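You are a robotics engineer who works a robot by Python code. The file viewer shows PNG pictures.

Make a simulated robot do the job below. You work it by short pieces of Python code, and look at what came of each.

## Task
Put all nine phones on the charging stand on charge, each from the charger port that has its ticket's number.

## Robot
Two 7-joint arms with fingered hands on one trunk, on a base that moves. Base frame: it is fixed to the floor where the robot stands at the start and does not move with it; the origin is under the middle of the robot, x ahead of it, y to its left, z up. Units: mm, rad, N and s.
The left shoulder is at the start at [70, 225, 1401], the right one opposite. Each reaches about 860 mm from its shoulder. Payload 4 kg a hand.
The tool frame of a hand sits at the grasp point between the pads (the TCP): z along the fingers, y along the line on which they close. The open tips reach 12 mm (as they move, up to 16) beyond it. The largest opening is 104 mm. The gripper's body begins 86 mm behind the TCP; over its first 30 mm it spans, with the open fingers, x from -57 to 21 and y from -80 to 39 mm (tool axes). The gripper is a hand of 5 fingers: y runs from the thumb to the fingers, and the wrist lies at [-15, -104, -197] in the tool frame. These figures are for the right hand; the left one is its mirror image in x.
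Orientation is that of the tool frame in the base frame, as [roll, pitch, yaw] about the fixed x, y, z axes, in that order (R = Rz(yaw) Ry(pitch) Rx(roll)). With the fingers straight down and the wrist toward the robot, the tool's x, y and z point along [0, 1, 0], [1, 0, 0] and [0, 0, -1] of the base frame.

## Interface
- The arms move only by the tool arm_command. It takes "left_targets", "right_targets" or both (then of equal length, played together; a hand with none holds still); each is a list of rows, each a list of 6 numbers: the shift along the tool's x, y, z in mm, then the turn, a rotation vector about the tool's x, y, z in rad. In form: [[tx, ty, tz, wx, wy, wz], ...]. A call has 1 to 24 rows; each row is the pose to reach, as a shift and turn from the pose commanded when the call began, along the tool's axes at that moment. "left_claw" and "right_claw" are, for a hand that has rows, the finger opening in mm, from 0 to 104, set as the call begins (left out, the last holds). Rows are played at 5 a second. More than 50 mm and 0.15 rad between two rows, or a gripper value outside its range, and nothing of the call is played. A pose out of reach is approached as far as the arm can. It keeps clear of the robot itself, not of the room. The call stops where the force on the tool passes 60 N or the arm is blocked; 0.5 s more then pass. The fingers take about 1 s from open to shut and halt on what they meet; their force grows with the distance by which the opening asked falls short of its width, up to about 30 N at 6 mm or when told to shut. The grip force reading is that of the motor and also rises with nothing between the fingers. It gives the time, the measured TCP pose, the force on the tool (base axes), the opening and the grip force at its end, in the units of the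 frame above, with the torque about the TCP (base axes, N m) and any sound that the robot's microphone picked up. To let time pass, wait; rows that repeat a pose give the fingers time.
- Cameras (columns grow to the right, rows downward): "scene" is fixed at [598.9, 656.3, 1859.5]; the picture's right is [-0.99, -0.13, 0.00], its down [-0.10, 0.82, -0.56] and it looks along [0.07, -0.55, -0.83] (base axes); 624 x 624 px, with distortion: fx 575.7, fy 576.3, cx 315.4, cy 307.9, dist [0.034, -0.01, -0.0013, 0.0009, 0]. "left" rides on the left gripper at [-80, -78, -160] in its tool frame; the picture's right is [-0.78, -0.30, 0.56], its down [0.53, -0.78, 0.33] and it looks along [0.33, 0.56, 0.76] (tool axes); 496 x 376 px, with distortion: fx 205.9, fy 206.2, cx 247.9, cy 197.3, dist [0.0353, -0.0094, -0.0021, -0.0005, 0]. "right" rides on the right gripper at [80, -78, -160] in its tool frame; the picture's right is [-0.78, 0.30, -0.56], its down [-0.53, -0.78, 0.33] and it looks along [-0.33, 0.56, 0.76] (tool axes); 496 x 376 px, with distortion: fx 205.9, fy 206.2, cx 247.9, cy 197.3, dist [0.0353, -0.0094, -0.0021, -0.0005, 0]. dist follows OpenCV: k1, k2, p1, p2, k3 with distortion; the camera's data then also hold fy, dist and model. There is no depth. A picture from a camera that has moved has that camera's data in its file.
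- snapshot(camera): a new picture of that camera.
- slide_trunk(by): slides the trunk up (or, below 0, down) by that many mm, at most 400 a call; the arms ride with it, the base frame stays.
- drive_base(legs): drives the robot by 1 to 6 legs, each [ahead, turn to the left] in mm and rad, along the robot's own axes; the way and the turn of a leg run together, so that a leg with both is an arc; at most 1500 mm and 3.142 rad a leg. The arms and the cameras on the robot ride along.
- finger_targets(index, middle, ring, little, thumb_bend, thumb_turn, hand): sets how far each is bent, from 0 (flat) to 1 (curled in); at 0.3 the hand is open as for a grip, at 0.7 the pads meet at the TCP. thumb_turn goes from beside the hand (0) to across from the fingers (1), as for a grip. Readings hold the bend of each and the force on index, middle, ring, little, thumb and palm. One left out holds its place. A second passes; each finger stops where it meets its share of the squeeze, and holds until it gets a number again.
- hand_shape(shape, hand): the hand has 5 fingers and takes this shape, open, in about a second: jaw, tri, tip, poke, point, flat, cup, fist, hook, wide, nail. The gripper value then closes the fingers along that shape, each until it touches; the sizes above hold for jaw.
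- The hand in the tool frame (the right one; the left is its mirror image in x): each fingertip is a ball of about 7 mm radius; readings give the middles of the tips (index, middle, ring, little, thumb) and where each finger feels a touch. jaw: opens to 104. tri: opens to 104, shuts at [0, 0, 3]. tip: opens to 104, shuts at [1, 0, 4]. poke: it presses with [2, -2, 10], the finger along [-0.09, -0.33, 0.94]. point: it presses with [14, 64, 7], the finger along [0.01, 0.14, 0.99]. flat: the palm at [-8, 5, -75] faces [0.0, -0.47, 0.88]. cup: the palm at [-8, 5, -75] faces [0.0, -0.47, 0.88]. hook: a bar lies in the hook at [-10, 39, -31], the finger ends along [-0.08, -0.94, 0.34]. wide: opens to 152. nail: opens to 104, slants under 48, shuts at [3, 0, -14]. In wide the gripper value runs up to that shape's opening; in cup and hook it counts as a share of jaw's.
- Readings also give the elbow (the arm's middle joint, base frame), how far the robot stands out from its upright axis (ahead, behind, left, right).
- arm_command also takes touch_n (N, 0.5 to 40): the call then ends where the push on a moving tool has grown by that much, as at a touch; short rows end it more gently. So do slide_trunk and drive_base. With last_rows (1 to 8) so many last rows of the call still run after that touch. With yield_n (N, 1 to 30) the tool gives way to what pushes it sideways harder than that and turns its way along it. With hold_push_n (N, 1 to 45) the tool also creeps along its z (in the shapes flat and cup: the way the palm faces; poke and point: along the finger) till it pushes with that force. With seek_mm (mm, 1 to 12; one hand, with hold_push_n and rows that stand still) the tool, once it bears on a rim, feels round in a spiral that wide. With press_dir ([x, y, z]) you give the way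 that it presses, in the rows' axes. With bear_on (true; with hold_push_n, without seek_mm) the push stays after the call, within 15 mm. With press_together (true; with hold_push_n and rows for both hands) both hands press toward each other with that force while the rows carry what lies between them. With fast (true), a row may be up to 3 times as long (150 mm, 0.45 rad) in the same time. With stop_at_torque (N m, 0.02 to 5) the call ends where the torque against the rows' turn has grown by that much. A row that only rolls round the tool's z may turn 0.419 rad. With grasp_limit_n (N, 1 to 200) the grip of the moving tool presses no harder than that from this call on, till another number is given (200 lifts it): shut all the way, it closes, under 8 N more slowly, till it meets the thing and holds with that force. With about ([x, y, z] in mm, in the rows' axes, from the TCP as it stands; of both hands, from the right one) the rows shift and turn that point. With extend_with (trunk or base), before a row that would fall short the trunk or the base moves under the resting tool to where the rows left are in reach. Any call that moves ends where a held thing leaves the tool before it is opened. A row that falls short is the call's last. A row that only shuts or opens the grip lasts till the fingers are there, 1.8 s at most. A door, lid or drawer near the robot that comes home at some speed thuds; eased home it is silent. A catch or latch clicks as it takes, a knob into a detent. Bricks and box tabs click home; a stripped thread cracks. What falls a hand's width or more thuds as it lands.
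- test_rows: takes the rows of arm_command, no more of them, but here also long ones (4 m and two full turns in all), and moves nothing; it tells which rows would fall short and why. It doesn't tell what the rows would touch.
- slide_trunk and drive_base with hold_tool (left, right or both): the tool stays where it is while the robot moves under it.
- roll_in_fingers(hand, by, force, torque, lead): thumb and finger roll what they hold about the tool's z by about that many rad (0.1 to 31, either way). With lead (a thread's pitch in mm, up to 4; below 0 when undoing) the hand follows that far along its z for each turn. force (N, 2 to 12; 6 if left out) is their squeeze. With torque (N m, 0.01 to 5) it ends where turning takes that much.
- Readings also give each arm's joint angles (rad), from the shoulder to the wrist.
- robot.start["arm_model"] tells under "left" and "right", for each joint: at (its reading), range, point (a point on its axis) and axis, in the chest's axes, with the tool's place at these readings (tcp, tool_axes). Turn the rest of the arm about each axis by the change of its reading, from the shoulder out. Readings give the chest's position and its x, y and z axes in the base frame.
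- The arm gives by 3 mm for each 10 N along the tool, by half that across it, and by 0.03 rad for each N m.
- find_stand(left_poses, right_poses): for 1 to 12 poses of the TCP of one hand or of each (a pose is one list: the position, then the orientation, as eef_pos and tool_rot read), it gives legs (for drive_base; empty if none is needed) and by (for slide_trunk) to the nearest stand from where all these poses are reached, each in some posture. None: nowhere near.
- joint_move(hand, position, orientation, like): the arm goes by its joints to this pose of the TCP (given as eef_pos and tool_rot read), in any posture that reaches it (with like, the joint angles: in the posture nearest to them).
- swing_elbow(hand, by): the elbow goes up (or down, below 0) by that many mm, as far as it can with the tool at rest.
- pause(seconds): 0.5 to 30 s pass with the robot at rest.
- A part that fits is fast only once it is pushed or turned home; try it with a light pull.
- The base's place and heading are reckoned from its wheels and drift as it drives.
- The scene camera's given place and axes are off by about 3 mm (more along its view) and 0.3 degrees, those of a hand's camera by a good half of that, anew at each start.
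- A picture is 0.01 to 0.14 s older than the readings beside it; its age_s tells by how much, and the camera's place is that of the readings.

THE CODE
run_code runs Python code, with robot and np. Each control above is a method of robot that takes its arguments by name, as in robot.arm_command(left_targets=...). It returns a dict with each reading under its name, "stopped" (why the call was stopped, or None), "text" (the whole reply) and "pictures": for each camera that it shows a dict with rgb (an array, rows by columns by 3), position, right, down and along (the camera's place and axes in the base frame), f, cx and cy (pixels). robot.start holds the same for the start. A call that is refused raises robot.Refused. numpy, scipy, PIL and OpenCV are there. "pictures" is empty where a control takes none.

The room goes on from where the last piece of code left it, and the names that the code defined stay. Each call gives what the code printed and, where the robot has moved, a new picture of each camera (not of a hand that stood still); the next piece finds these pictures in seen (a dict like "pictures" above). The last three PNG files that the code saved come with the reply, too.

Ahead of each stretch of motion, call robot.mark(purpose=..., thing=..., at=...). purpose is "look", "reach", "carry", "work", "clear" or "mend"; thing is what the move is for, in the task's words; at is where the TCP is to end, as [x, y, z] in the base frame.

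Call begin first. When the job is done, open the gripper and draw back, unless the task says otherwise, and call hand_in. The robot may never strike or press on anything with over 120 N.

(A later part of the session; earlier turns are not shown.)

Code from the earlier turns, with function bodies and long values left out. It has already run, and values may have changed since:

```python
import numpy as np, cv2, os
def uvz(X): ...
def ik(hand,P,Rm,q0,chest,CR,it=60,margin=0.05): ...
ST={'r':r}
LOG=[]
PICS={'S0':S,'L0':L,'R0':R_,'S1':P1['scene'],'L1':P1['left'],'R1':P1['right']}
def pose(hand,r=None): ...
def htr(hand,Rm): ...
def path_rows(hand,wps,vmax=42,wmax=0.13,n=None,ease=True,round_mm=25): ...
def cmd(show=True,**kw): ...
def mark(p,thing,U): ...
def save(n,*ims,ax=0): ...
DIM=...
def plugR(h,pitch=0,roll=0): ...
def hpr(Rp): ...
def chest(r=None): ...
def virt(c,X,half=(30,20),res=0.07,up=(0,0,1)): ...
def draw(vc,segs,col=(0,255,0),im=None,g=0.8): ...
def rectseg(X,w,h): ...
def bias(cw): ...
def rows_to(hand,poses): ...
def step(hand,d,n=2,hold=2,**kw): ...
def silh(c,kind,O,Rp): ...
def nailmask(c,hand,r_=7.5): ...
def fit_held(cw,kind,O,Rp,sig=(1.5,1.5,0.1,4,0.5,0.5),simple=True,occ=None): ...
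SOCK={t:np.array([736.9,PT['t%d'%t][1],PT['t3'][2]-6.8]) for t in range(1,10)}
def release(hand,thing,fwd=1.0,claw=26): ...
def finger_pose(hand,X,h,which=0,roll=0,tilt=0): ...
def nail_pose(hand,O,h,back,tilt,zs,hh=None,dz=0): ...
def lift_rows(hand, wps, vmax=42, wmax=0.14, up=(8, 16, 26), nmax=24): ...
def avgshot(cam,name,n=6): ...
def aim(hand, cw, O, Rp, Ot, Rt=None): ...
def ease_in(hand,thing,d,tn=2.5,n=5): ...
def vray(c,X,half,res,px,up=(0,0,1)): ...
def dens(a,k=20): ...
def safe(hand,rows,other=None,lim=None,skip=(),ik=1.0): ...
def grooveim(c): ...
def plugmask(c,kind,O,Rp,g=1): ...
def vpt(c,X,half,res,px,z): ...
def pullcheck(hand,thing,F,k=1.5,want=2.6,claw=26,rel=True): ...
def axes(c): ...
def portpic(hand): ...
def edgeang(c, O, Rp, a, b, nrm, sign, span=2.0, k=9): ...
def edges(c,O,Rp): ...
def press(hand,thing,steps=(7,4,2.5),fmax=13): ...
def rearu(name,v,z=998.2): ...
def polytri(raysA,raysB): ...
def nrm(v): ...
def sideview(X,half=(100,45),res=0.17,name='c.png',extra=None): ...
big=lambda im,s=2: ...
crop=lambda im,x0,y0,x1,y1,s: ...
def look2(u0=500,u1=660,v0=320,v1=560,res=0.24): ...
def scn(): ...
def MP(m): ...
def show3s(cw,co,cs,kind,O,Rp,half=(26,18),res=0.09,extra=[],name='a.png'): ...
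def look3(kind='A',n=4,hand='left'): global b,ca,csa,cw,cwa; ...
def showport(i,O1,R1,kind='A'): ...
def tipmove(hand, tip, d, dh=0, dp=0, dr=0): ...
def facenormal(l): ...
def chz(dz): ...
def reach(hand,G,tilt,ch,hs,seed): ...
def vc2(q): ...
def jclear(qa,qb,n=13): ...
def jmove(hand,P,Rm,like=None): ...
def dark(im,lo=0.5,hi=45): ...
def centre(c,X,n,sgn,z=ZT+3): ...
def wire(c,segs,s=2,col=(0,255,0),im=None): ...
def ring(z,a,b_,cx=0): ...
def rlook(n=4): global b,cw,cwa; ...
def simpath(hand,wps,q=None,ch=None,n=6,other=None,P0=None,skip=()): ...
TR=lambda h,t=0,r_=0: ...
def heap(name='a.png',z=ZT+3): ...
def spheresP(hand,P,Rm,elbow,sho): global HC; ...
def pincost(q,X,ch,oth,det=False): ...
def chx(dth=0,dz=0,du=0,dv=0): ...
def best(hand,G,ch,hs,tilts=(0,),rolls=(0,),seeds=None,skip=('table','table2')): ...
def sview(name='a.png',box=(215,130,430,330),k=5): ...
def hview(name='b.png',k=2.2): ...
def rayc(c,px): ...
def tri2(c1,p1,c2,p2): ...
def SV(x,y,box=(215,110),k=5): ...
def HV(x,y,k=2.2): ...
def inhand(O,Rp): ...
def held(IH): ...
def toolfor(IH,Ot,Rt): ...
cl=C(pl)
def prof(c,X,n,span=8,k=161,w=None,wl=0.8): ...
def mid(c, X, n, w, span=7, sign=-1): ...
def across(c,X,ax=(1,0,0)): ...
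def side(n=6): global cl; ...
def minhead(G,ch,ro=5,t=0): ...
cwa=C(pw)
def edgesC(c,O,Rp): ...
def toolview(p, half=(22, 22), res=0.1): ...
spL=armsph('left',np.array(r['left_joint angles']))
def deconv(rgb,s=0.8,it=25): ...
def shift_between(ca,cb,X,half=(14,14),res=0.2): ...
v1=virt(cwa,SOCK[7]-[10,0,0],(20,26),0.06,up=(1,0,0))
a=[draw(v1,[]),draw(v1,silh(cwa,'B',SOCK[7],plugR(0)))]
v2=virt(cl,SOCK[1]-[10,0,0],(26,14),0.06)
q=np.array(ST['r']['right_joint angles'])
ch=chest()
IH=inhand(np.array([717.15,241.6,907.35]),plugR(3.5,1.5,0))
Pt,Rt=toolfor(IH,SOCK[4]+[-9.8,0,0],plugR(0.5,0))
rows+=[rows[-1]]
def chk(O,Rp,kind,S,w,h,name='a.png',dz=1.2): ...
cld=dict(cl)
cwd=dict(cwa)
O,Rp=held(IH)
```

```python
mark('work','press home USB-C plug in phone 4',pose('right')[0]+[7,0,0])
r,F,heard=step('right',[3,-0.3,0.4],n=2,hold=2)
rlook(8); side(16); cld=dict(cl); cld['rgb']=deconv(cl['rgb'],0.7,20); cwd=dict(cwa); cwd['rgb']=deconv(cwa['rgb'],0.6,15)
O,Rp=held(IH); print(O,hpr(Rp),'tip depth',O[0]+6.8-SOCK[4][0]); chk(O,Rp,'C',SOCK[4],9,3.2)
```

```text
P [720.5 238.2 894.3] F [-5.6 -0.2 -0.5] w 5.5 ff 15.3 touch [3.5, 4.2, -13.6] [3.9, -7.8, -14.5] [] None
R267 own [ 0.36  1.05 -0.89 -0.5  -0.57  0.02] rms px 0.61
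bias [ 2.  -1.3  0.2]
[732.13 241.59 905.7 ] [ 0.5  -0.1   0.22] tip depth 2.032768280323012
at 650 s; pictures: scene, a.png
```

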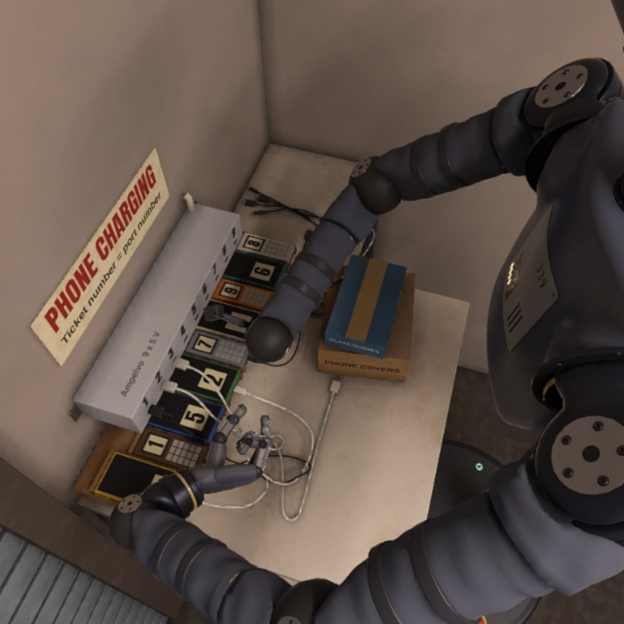

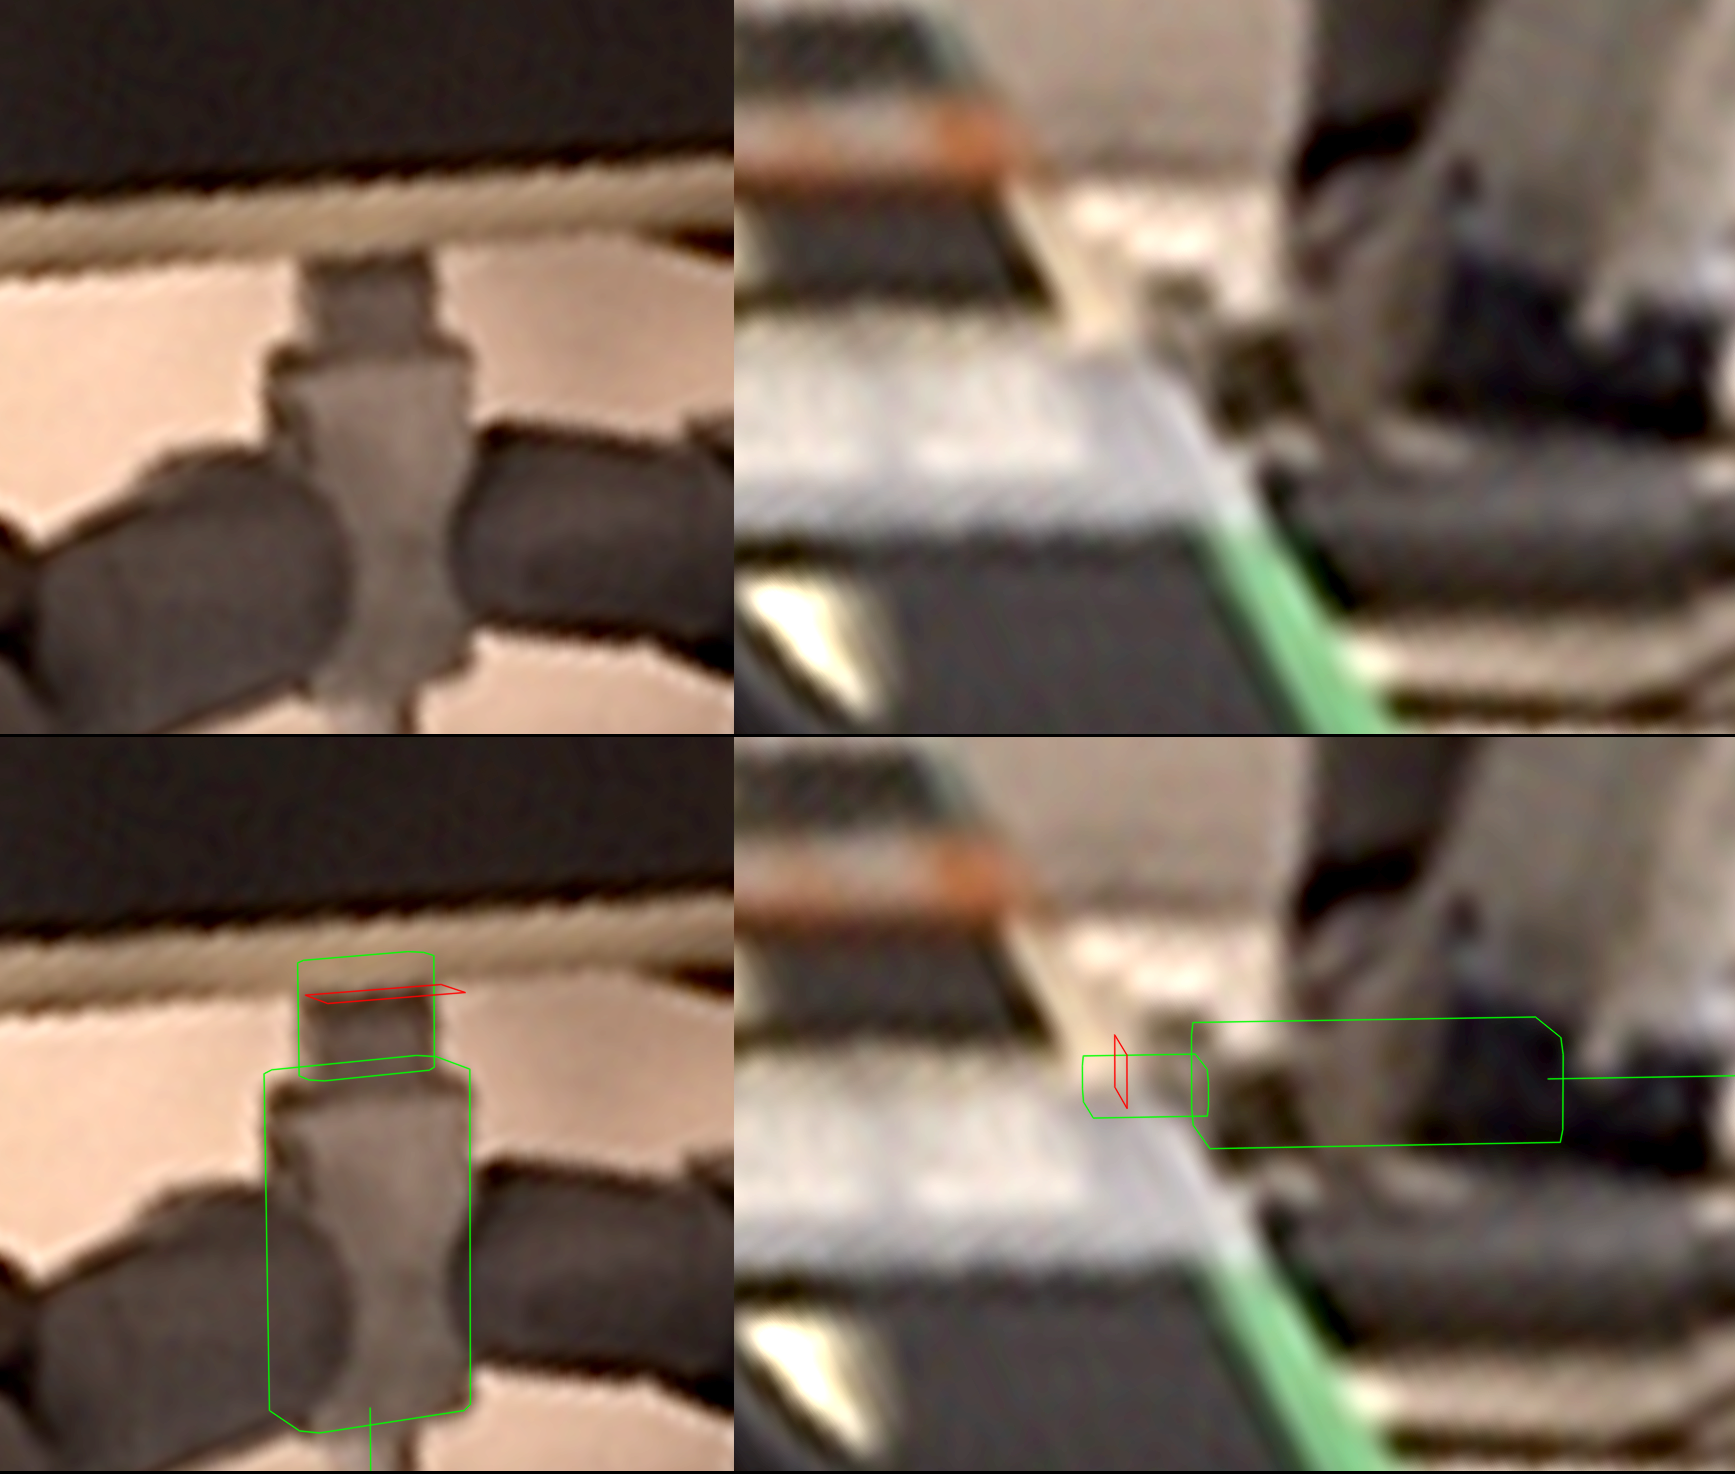

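```python
c=cwa; print('cam',c['position'])
for u in (745,755,775):
    s,p=prof(c,np.array([u,240.75,913.2]),(0,1,0),span=45,k=901,w=(1,0,0),wl=1.5); d=np.gradient(p)
    def pk(lo,hi,sg):
        m=(s>lo)&(s<hi); a=np.maximum(sg*d[m]-0.5*(sg*d[m]).max(),0); return (a*s[m]).sum()/a.sum()
    l=pk(28,35,1); r_=pk(-35,-28,-1); print(u,'screen edges',round(l,2),round(r_,2),'mid',round(240.75+(l+r_)/2,2))
for du in (-1.5,-3,-4.2):
    X=SOCK[4]+[du,0,0]; print('metal',du,mid(c,X,across(c,X),(1,0,0),span=6.5), across(c,X).round(2))
X=SOCK[4]+[-8,0,0]; print('body',mid(c,X,across(c,X),(1,0,0),span=8.5))
X=SOCK[7]-[12,0,0]; print('P7',mid(c,X,across(c,X),(1,0,0)))
for dv in (-12,12,-20,20):
    s,p=prof(c,np.array([737,240.75+dv,911.]),(1,0,0),span=3,w=(0,1,0),wl=2); d=-np.gradient(p); m=s<1.5; a=np.maximum(d[m]-0.5*d[m].max(),0); print('face',dv,round(737+(a*s[m]).sum()/a.sum(),2))
s,p=prof(c,np.array([733,241.2,907.9]),(1,0,0),span=7,k=57,w=(0,1,0),wl=1.5); print(np.c_[733+s,p].round(1).T)
```

```text
cam [ 767.14  317.75 1066.98]
745 screen edges 32.12 -31.76 mid 240.93
755 screen edges 32.13 -31.82 mid 240.91
775 screen edges 32.2 -31.67 mid 241.01
metal -1.5 (np.float64(1.07), np.float64(8.17)) [ 0.    0.9  -0.43]
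metal -3 (np.float64(1.02), np.float64(8.23)) [ 0.    0.9  -0.43]
metal -4.2 (np.float64(0.88), np.float64(8.26)) [ 0.    0.9  -0.43]
body (np.float64(1.02), np.float64(12.6))
P7 (np.float64(0.14), np.float64(8.7))
face -12 737.9
face 12 738.02
face -20 736.17
face 20 738.02
[[726.  726.2 726.5 726.8 727.  727.2 727.5 727.8 728.  728.2 728.5 728.8 729.  729.2 729.5 729.8 730.  730.2 730.5 730.8 731.  731.2 731.5 731.8
  732.  732.2 732.5 732.8 733.  733.2 733.5 733.8 734.  734.2 734.5 734.8 735.  735.2 735.5 735.8 736.  736.2 736.5 736.8 737.  737.2 737.5 737.8
  738.  738.2 738.5 738.8 739.  739.2 739.5 739.8 740. ]
 [ 60.6  61.1  61.4  61.8  62.1  62.3  62.4  62.5  62.6  62.9  63.2  63.6  63.8  63.7  63.3  62.4  60.8  58.4  55.1  51.4  47.8  44.7  42.4  40.9
   40.1  39.8  39.9  40.1  40.3  40.6  40.9  41.3  41.6  41.7  41.4  40.5  38.9  36.8  34.5  32.3  30.6  29.7  30.2  32.6  37.1  43.6  51.   58.3
   64.2  68.4  71.3  73.3  74.7  76.   77.   78.1  79.1]]
at 650 s; pictures: none, as the robot has not moved
```

```python
ims=[]
for n in ('R264','R265','R266','R267'):
    tv=toolview(PICS[n]); v=virt(tv,IH[0]-[4,1.5,0],(12,20),0.06,up=(1,0,0)); ims.append(draw(v,[]))
    Rp_=IH[1]; out=[]
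    for du in (3,-2.5):
        X=IH[0]+Rp_[:,0]*du+[0,-2.2,0]; nn=across(tv,X,Rp_[:,0]); out.append(mid(tv,X,nn,Rp_[:,0],span=7 if du>0 else 8.5))
    print(n,out)
save('a.png',*ims,ax=1)
cur=cl
v2=virt(cld,SOCK[4]-[10,0,0],(30,16),0.05); save('b.png',draw(v2,[]))
```

```text
R264 [(np.float64(-0.09), np.float64(7.92)), (np.float64(-0.02), np.float64(12.63))]
R265 [(np.float64(-0.06), np.float64(8.03)), (np.float64(-0.05), np.float64(12.57))]
R266 [(np.float64(0.35), np.float64(7.88)), (np.float64(0.27), np.float64(12.5))]
R267 [(np.float64(0.01), np.float64(8.09)), (np.float64(-0.07), np.float64(12.37))]
at 650 s; pictures: a.png, b.png
```

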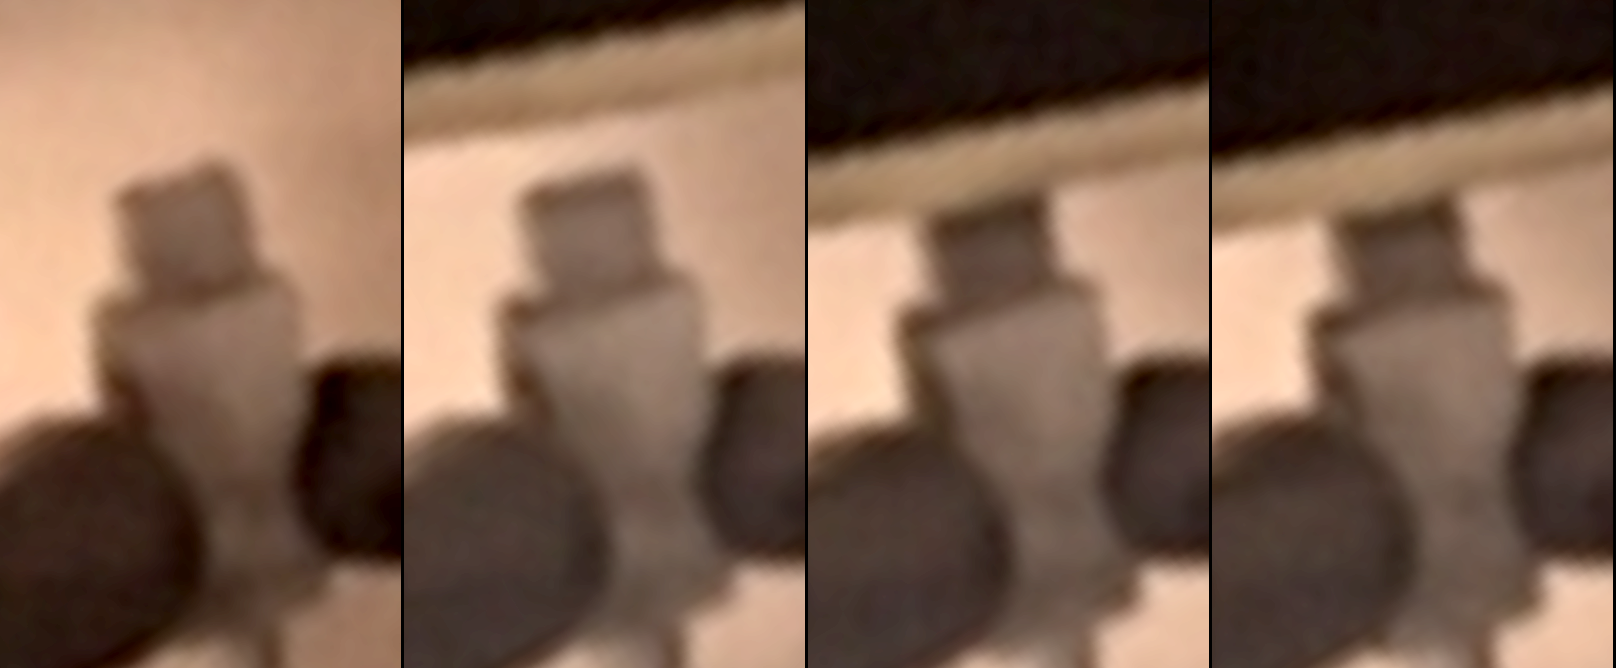

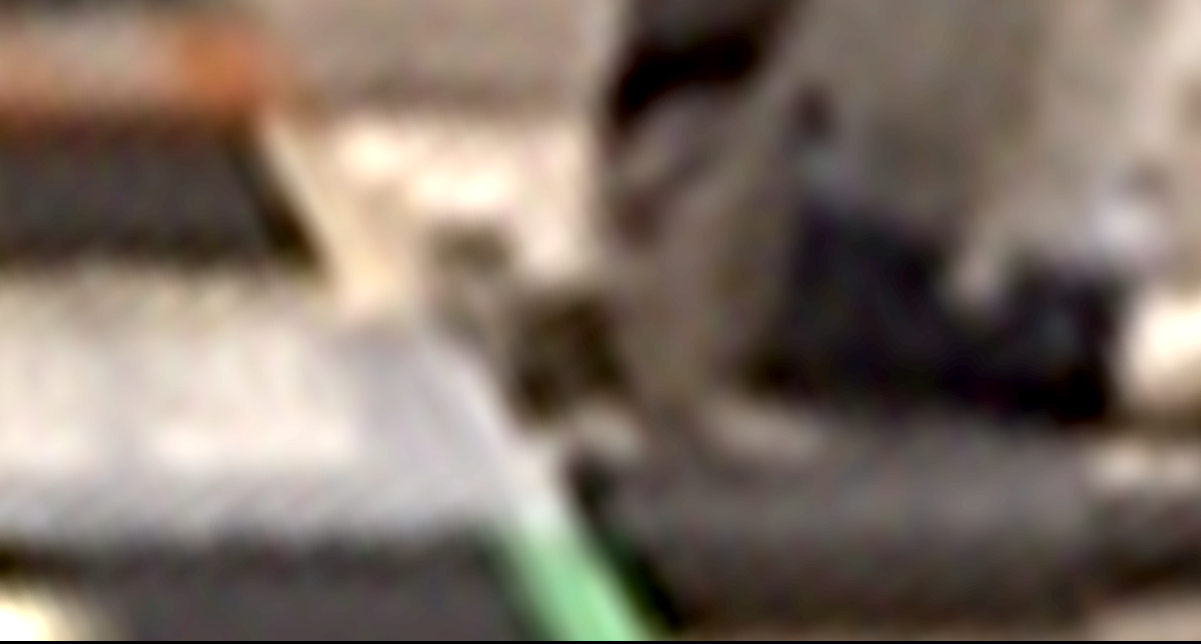

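```python
import matplotlib
```

```text
Traceback (most recent call last):
  File "code367", line 1, in <module>
    import matplotlib
ModuleNotFoundError: No module named 'matplotlib'
at 650 s; pictures: none, as the robot has not moved
```

```python
np.set_printoptions(linewidth=220)
for X in (np.array([728.,241.5+5.75,906.46]),np.array([729.5,241.5+5.75,906.46]),np.array([724.,305.9,906.46]),np.array([720.,305.9,906.46])):
    s,p=prof(cld,X,(0,0,1),span=8,k=33,w=(1,0,0),wl=0.8); print(X); print(p.round(0).astype(int))
print(s)
for t,dv in ((2,5.75),(5,5.75)):
    X=SOCK[t]+[-12,dv,0]; s,p=prof(cl,X,(0,0,1),span=8,k=33,w=(1,0,0),wl=3); print(t,p.round(0).astype(int))
ims=[]
for t,k in ((5,'C'),(2,'C'),(7,'B')):
    v2=virt(cld,SOCK[t]-[12,0,0],(26,12),0.05); ims.append(draw(v2,silh(cl,k,SOCK[t]-[1,0,0],plugR(0))))
save('a.png',*ims)
```

```text
[728.   247.25 906.46]
[21 19 19 24 33 45 55 58 53 42 31 23 19 17 17 18 18 18 19 23 31 41 52 60 65 65 62 60 60 60 61 61 62]
[729.5  247.25 906.46]
[63 55 51 52 55 59 58 51 41 31 24 21 20 21 22 22 22 21 21 25 34 47 63 77 87 92 92 91 90 90 89 89 90]
[724.   305.9  906.46]
[44 62 74 76 72 64 54 42 31 23 20 20 22 24 26 29 32 36 39 40 39 38 37 38 38 34 28 21 16 13 12 12 13]
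[720.   305.9  906.46]
[51 63 68 66 63 59 51 39 28 20 18 20 22 24 26 29 32 36 40 42 42 40 37 35 33 28 22 16 12 10 11 12 14]
[-8.  -7.5 -7.  -6.5 -6.  -5.5 -5.  -4.5 -4.  -3.5 -3.  -2.5 -2.  -1.5 -1.  -0.5  0.   0.5  1.   1.5  2.   2.5  3.   3.5  4.   4.5  5.   5.5  6.   6.5  7.   7.5  8. ]
2 [107 106 105 104 103 101  96  90  88  90  95  99 101 102 102 104 108 117 129 142 151 155 150 135 109  80  57  47  46  49  51  54  55]
5 [102 111 118 122 122 122 121 120 113  95  76  71  74  76  77  78  79  79  83  92 103 114 122 126 126 127 128 127 123 113 101  92  86]
at 650 s; pictures: a.png
```

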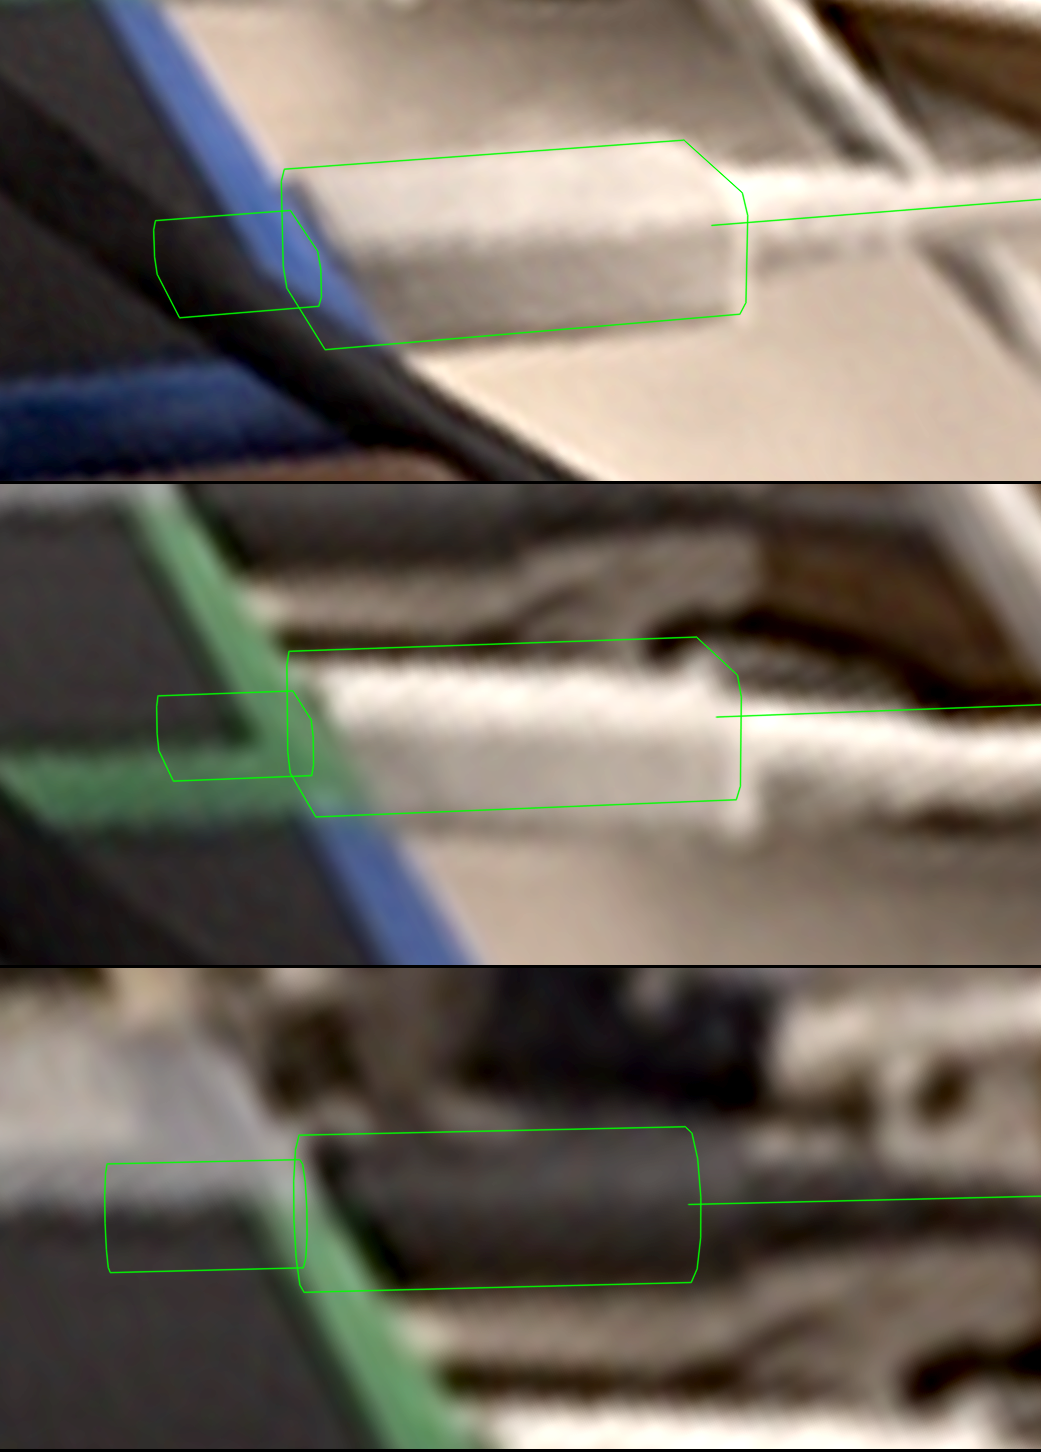

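```python
def look2(kind,S,w,h,dz=0):
    global cld,cwd,O,Rp
    rlook(8); side(16); cld=dict(cl); cld['rgb']=deconv(cl['rgb'],0.7,20); cwd=dict(cwa); cwd['rgb']=deconv(cwa['rgb'],0.6,15)
    O,Rp=held(IH); print('held',O,hpr(Rp).round(1),'tip depth %.1f'%(O[0]+DIM[kind]['metal'][0]-S[0])); chk(O,Rp,kind,S,w,h,dz=dz)
P,Rm=pose('right'); mark('work','USB-C plug into phone 4',P)
rows=rows_to('right',[(P+[-3,-0.3,0],Rm),(P+[-3,-1.0,0.1],Rm),(P+[-2.6,-1.0,0.1],Rm)]); rows+=[rows[-1]]
r=cmd(right_targets=rows)
look2('C',SOCK[4],9,3.2)
for du in (-1.5,-3,-4.2):
    X=SOCK[4]+[du,0.15,0]; print('metal',du,mid(cwa,X,across(cwa,X),(1,0,0),span=6.5))
```

```text
t 650.9 stopped None
  right P [719.9 237.4 894.3] h/t/r [-1.6 12.1 -0.9] F [-2.2  1.1 -1.7] w 5.7 g 18.0 tips [4.2, 8.1, -14.3] [2.7, -13.5, -14.7] ff [15.2, 0.0, 0.0, 0.0, 18.7, 0.0] elb [ 574.   67. 1175.] q [ 0.81  0.28 -1.5   1.38  0.53 -1.91  2.96]
  >> right joints allow a turn about the tool's z of: [0.349, -6.283]
R268 own [ 0.26  1.11 -0.82  0.49  0.18  0.75] rms px 0.52
bias [ 2.  -1.6  0.1]
held [731.46 241.11 905.79] [0.5 0.  0.2] tip depth 1.4
metal -1.5 (np.float64(0.63), np.float64(8.03))
metal -3 (np.float64(0.62), np.float64(8.05))
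metal -4.2 (np.float64(0.48), np.float64(8.0))
at 651 s; pictures: scene, a.png
```

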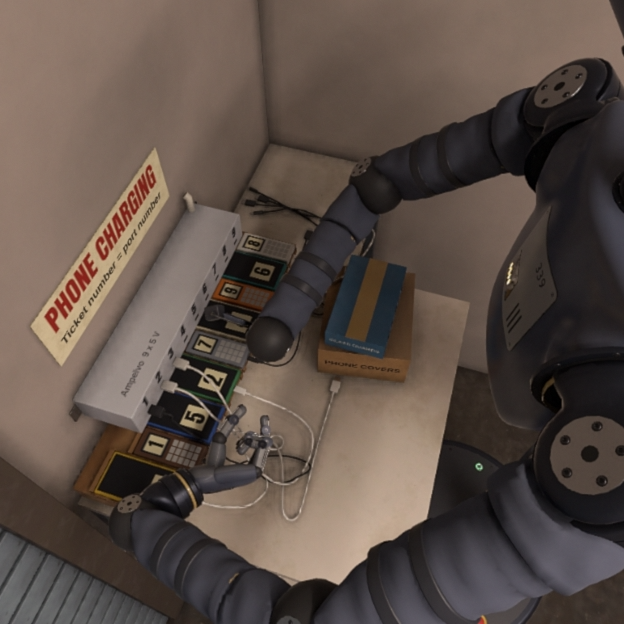

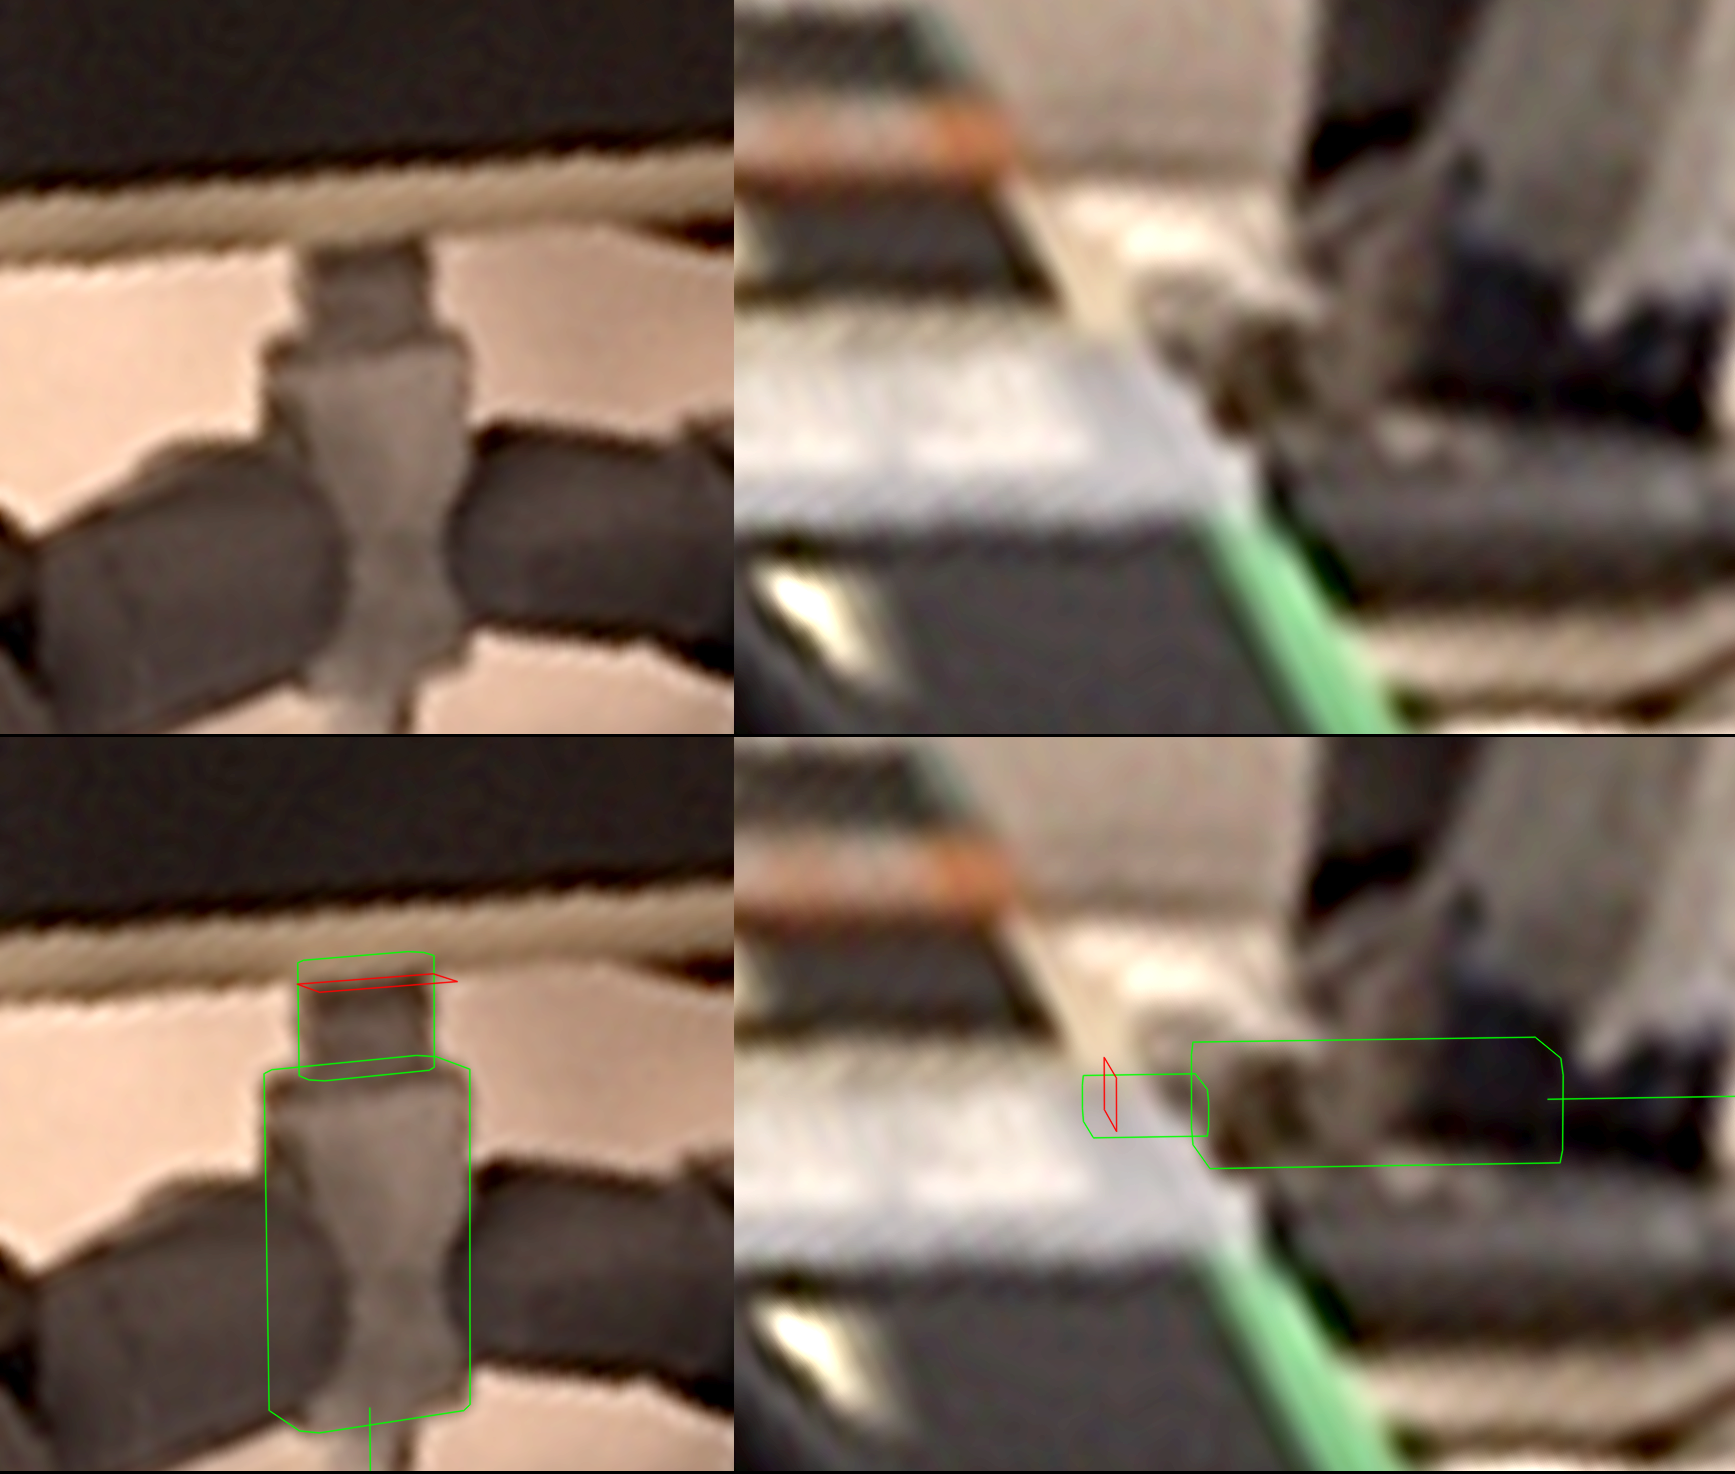

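```python
print([ (l['time'],uvz(l['right_mean force']).round(2)) for l in LOG[-6:] if 'right_mean force' in l])
print(ST['r']['text'])
```

```text
[(650.0, array([-5.6 , -0.16, -0.48]))]
time: 650.9
left_eef_pos: [733.5, 318.0, 1007.5]
left_tool_rot: [-1.361, -1.056, 2.773]
left_force: [1.5, -0.2, 0.6]
left_wrist_torque: [-0.01, 0.02, 0.01]
left_width: 22.5
left_grip_force: 0.0
left_shape: tip
left_bend: [0.59, 0.93, 0.95, 0.96, 0.61, 1.0]
left_finger forces: [0.1, 0.0, 0.0, 0.0, 0.1, 0.0]
left_fingertips: [[0.2, 19.2, 3.8], [7.5, -4.1, -46.8], [25.4, -6.1, -55.5], [36.3, -7.6, -62.0], [-0.2, -19.6, 2.8]]
left_joint angles: [0.791, 0.464, -1.194, 0.887, 2.286, -1.735, 2.176]
left_elbow: [599.8, 609.8, 1189.8]
right_eef_pos: [751.6, 98.4, 894.3]
right_tool_rot: [3.125, -0.212, -0.213]
right_force: [-2.0, 1.5, -1.7]
right_wrist_torque: [0.01, 0.04, 0.04]
right_width: 5.7
right_grip_force: 18.0
right_shape: nail
right_bend: [0.75, 1.0, 1.0, 1.0, 0.5, 1.0]
right_finger forces: [15.2, 0.0, 0.0, 0.0, 18.7, 0.0]
right_fingertips: [[4.2, 8.1, -14.3], [-9.1, -1.8, -58.2], [-25.7, -4.1, -65.3], [-37.4, -4.8, -71.0], [2.7, -13.5, -14.7]]
right_touch: [[4.3, 3.9, -13.2], -, -, -, [3.8, -8.3, -14.7]]
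right_joint angles: [0.808, 0.279, -1.504, 1.375, 0.534, -1.909, 2.958]
right_elbow: [576.4, -42.0, 1174.8]
right joints allow a turn about the tool's z of: [0.349, -6.283]
trunk travel left (down, up): [-894.0, 46.0]
robot x, y, heading: [288.5, 274.4, -0.057]
stands out: [611.0, 270.0, 430.0, 364.0]
chest position: [288.3, 271.5, 1398.4]
chest axes: [[0.9984, -0.0566, 0.0001], [0.0566, 0.9984, -0.0002], [-0.0001, 0.0002, 1.0]]
at 651 s; pictures: none, as the robot has not moved
```

```python
mark('work','press home USB-C plug in phone 4',pose('right')[0]+[6,0,0])
r,F,heard=step('right',[5,0.5,-0.3],n=3,hold=2)
look2('C',SOCK[4],9,3.2)
for du in (-1.5,-3):
    X=SOCK[4]+[du,0.15,0]; print('metal',du,mid(cwa,X,across(cwa,X),(1,0,0),span=6.5))
```

```text
P [720.4 238.4 893.9] F [-7.1 -0.  -0.4] w 5.7 ff 15.5 touch [3.4, 4.2, -15.0] [3.6, -8.8, -13.8] [] None
R269 own [-0.05  0.44 -0.51  0.3  -0.11  0.44] rms px 0.58
bias [ 0.1  0.  -0. ]
held [733.89 240.48 905.55] [ 0.5 -0.   0.1] tip depth 3.8
metal -1.5 (np.float64(0.19), np.float64(7.93))
metal -3 (np.float64(0.08), np.float64(8.12))
at 652 s; pictures: scene, a.png
```

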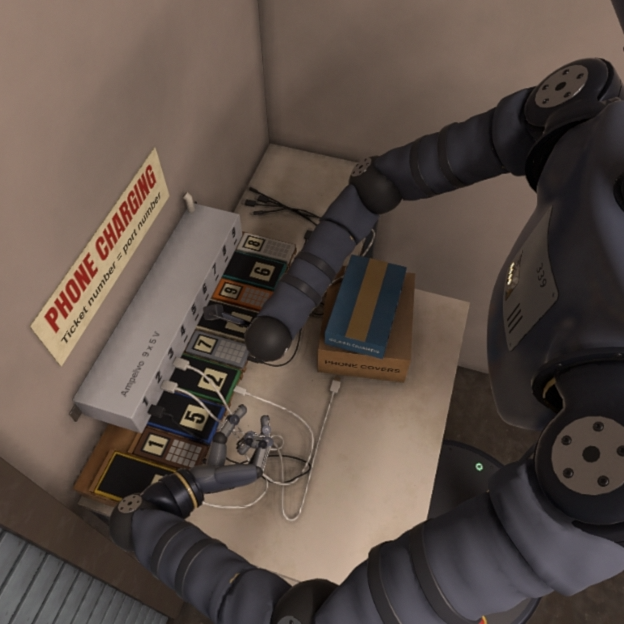

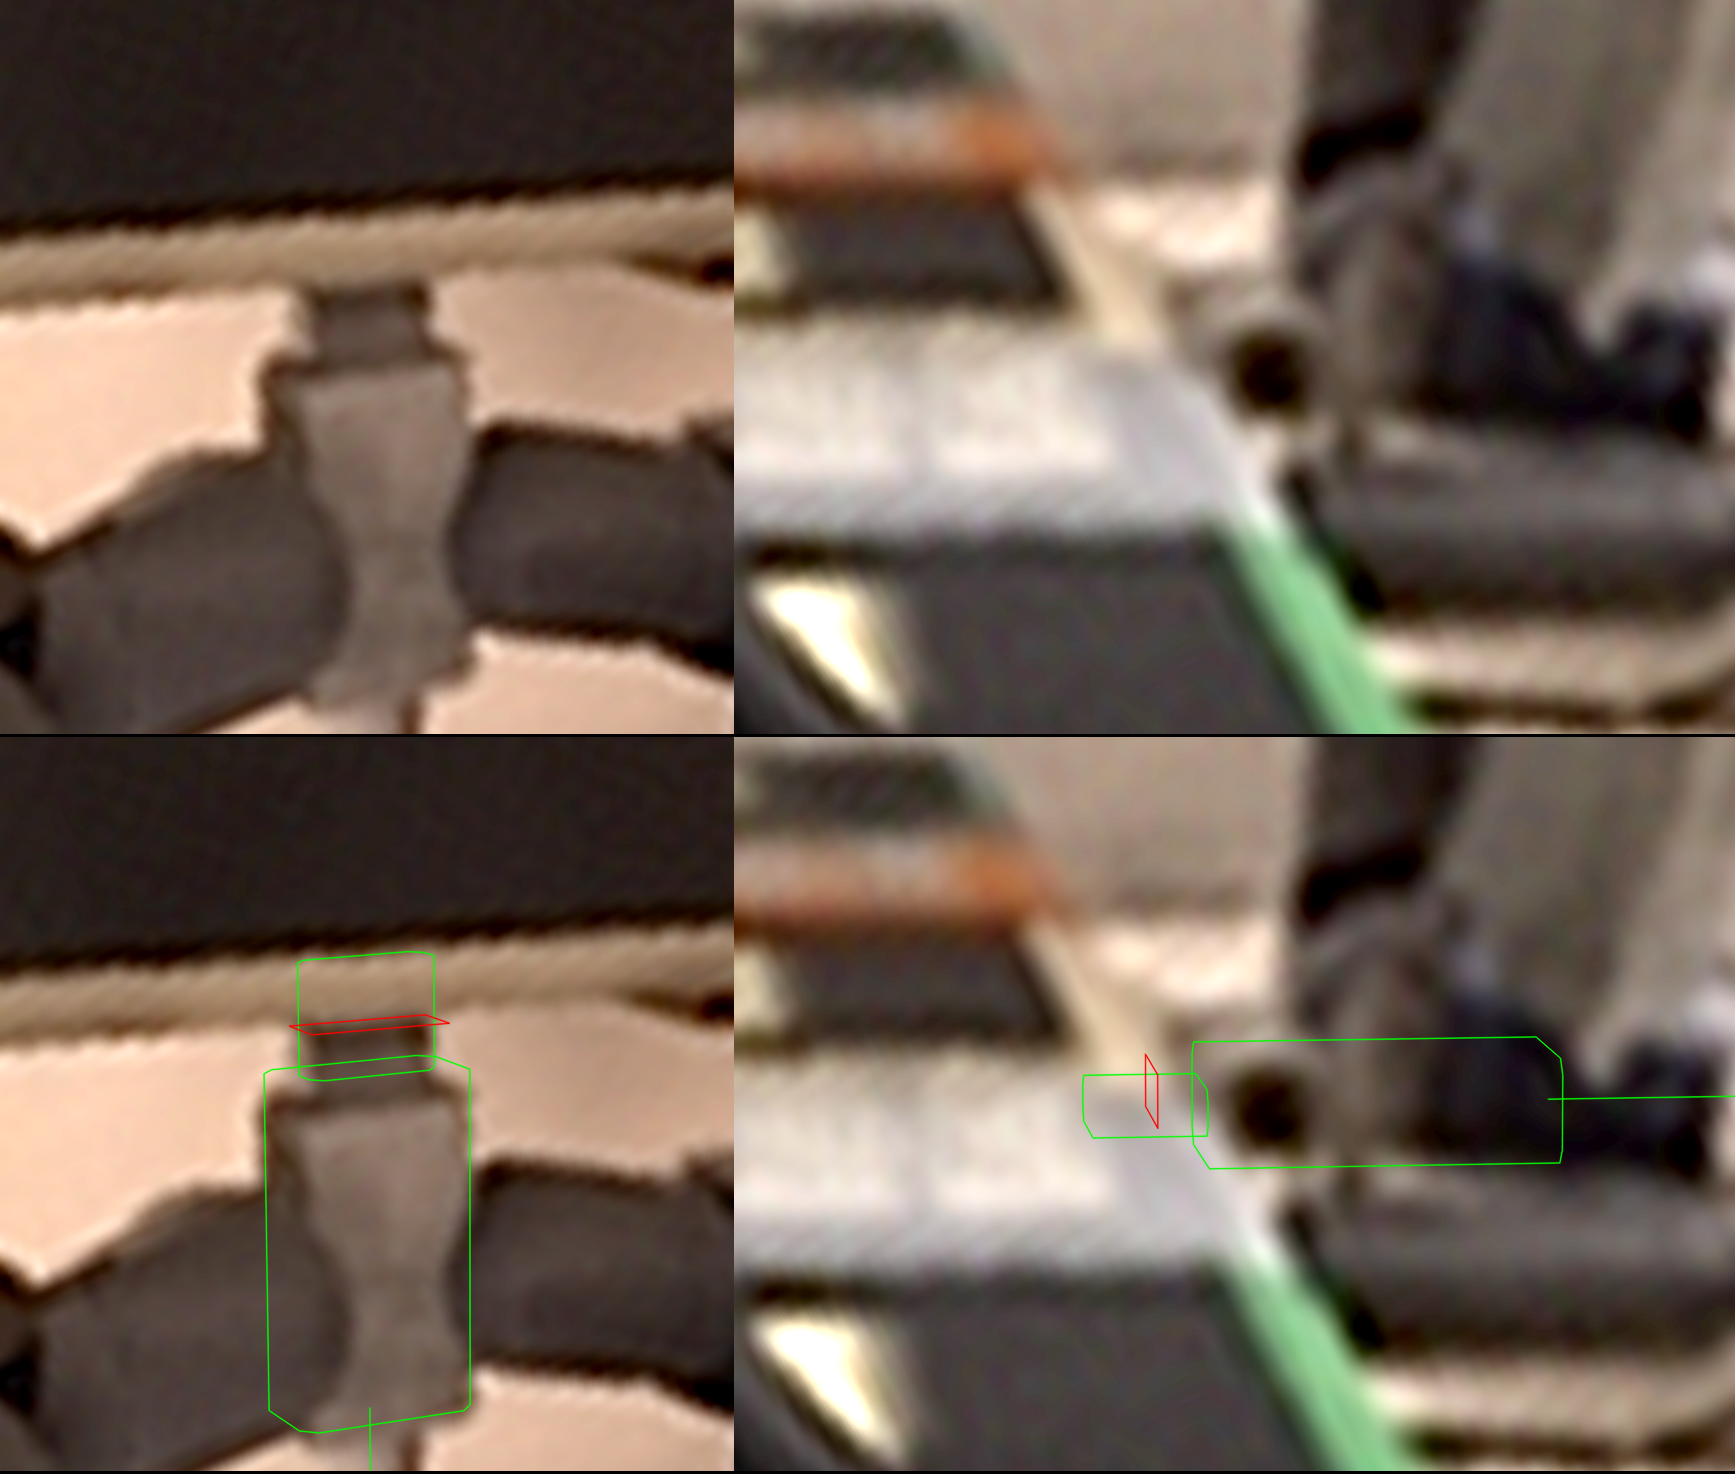

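```python
F,heard=press('right','USB-C plug in phone 4',steps=(3.5,2.5,2,1.5),fmax=14)
look2('C',SOCK[4],9,3.2)
```

```text
P [722.9 237.4 893.4] F [-10.4  -0.6  -0.2] w 5.7 ff 16.0 touch [2.6, 5.4, -13.6] [3.9, -7.5, -14.3] [] None
 P [725.7 237.5 891.9] F [-9.  -0.9 -0. ] w 5.8 ff 16.1 touch [3.3, 5.0, -13.6] [2.8, -7.5, -13.8] ['heard: snap'] None
R270 own [-0.19  0.1  -1.25 -0.38 -0.17  1.47] rms px 0.54
bias [ 0.5 -0.8 -2. ]
held [738.71 240.34 905.5 ] [ 0.5 -0.   0.1] tip depth 8.6
at 654 s; pictures: scene, right, a.png
```

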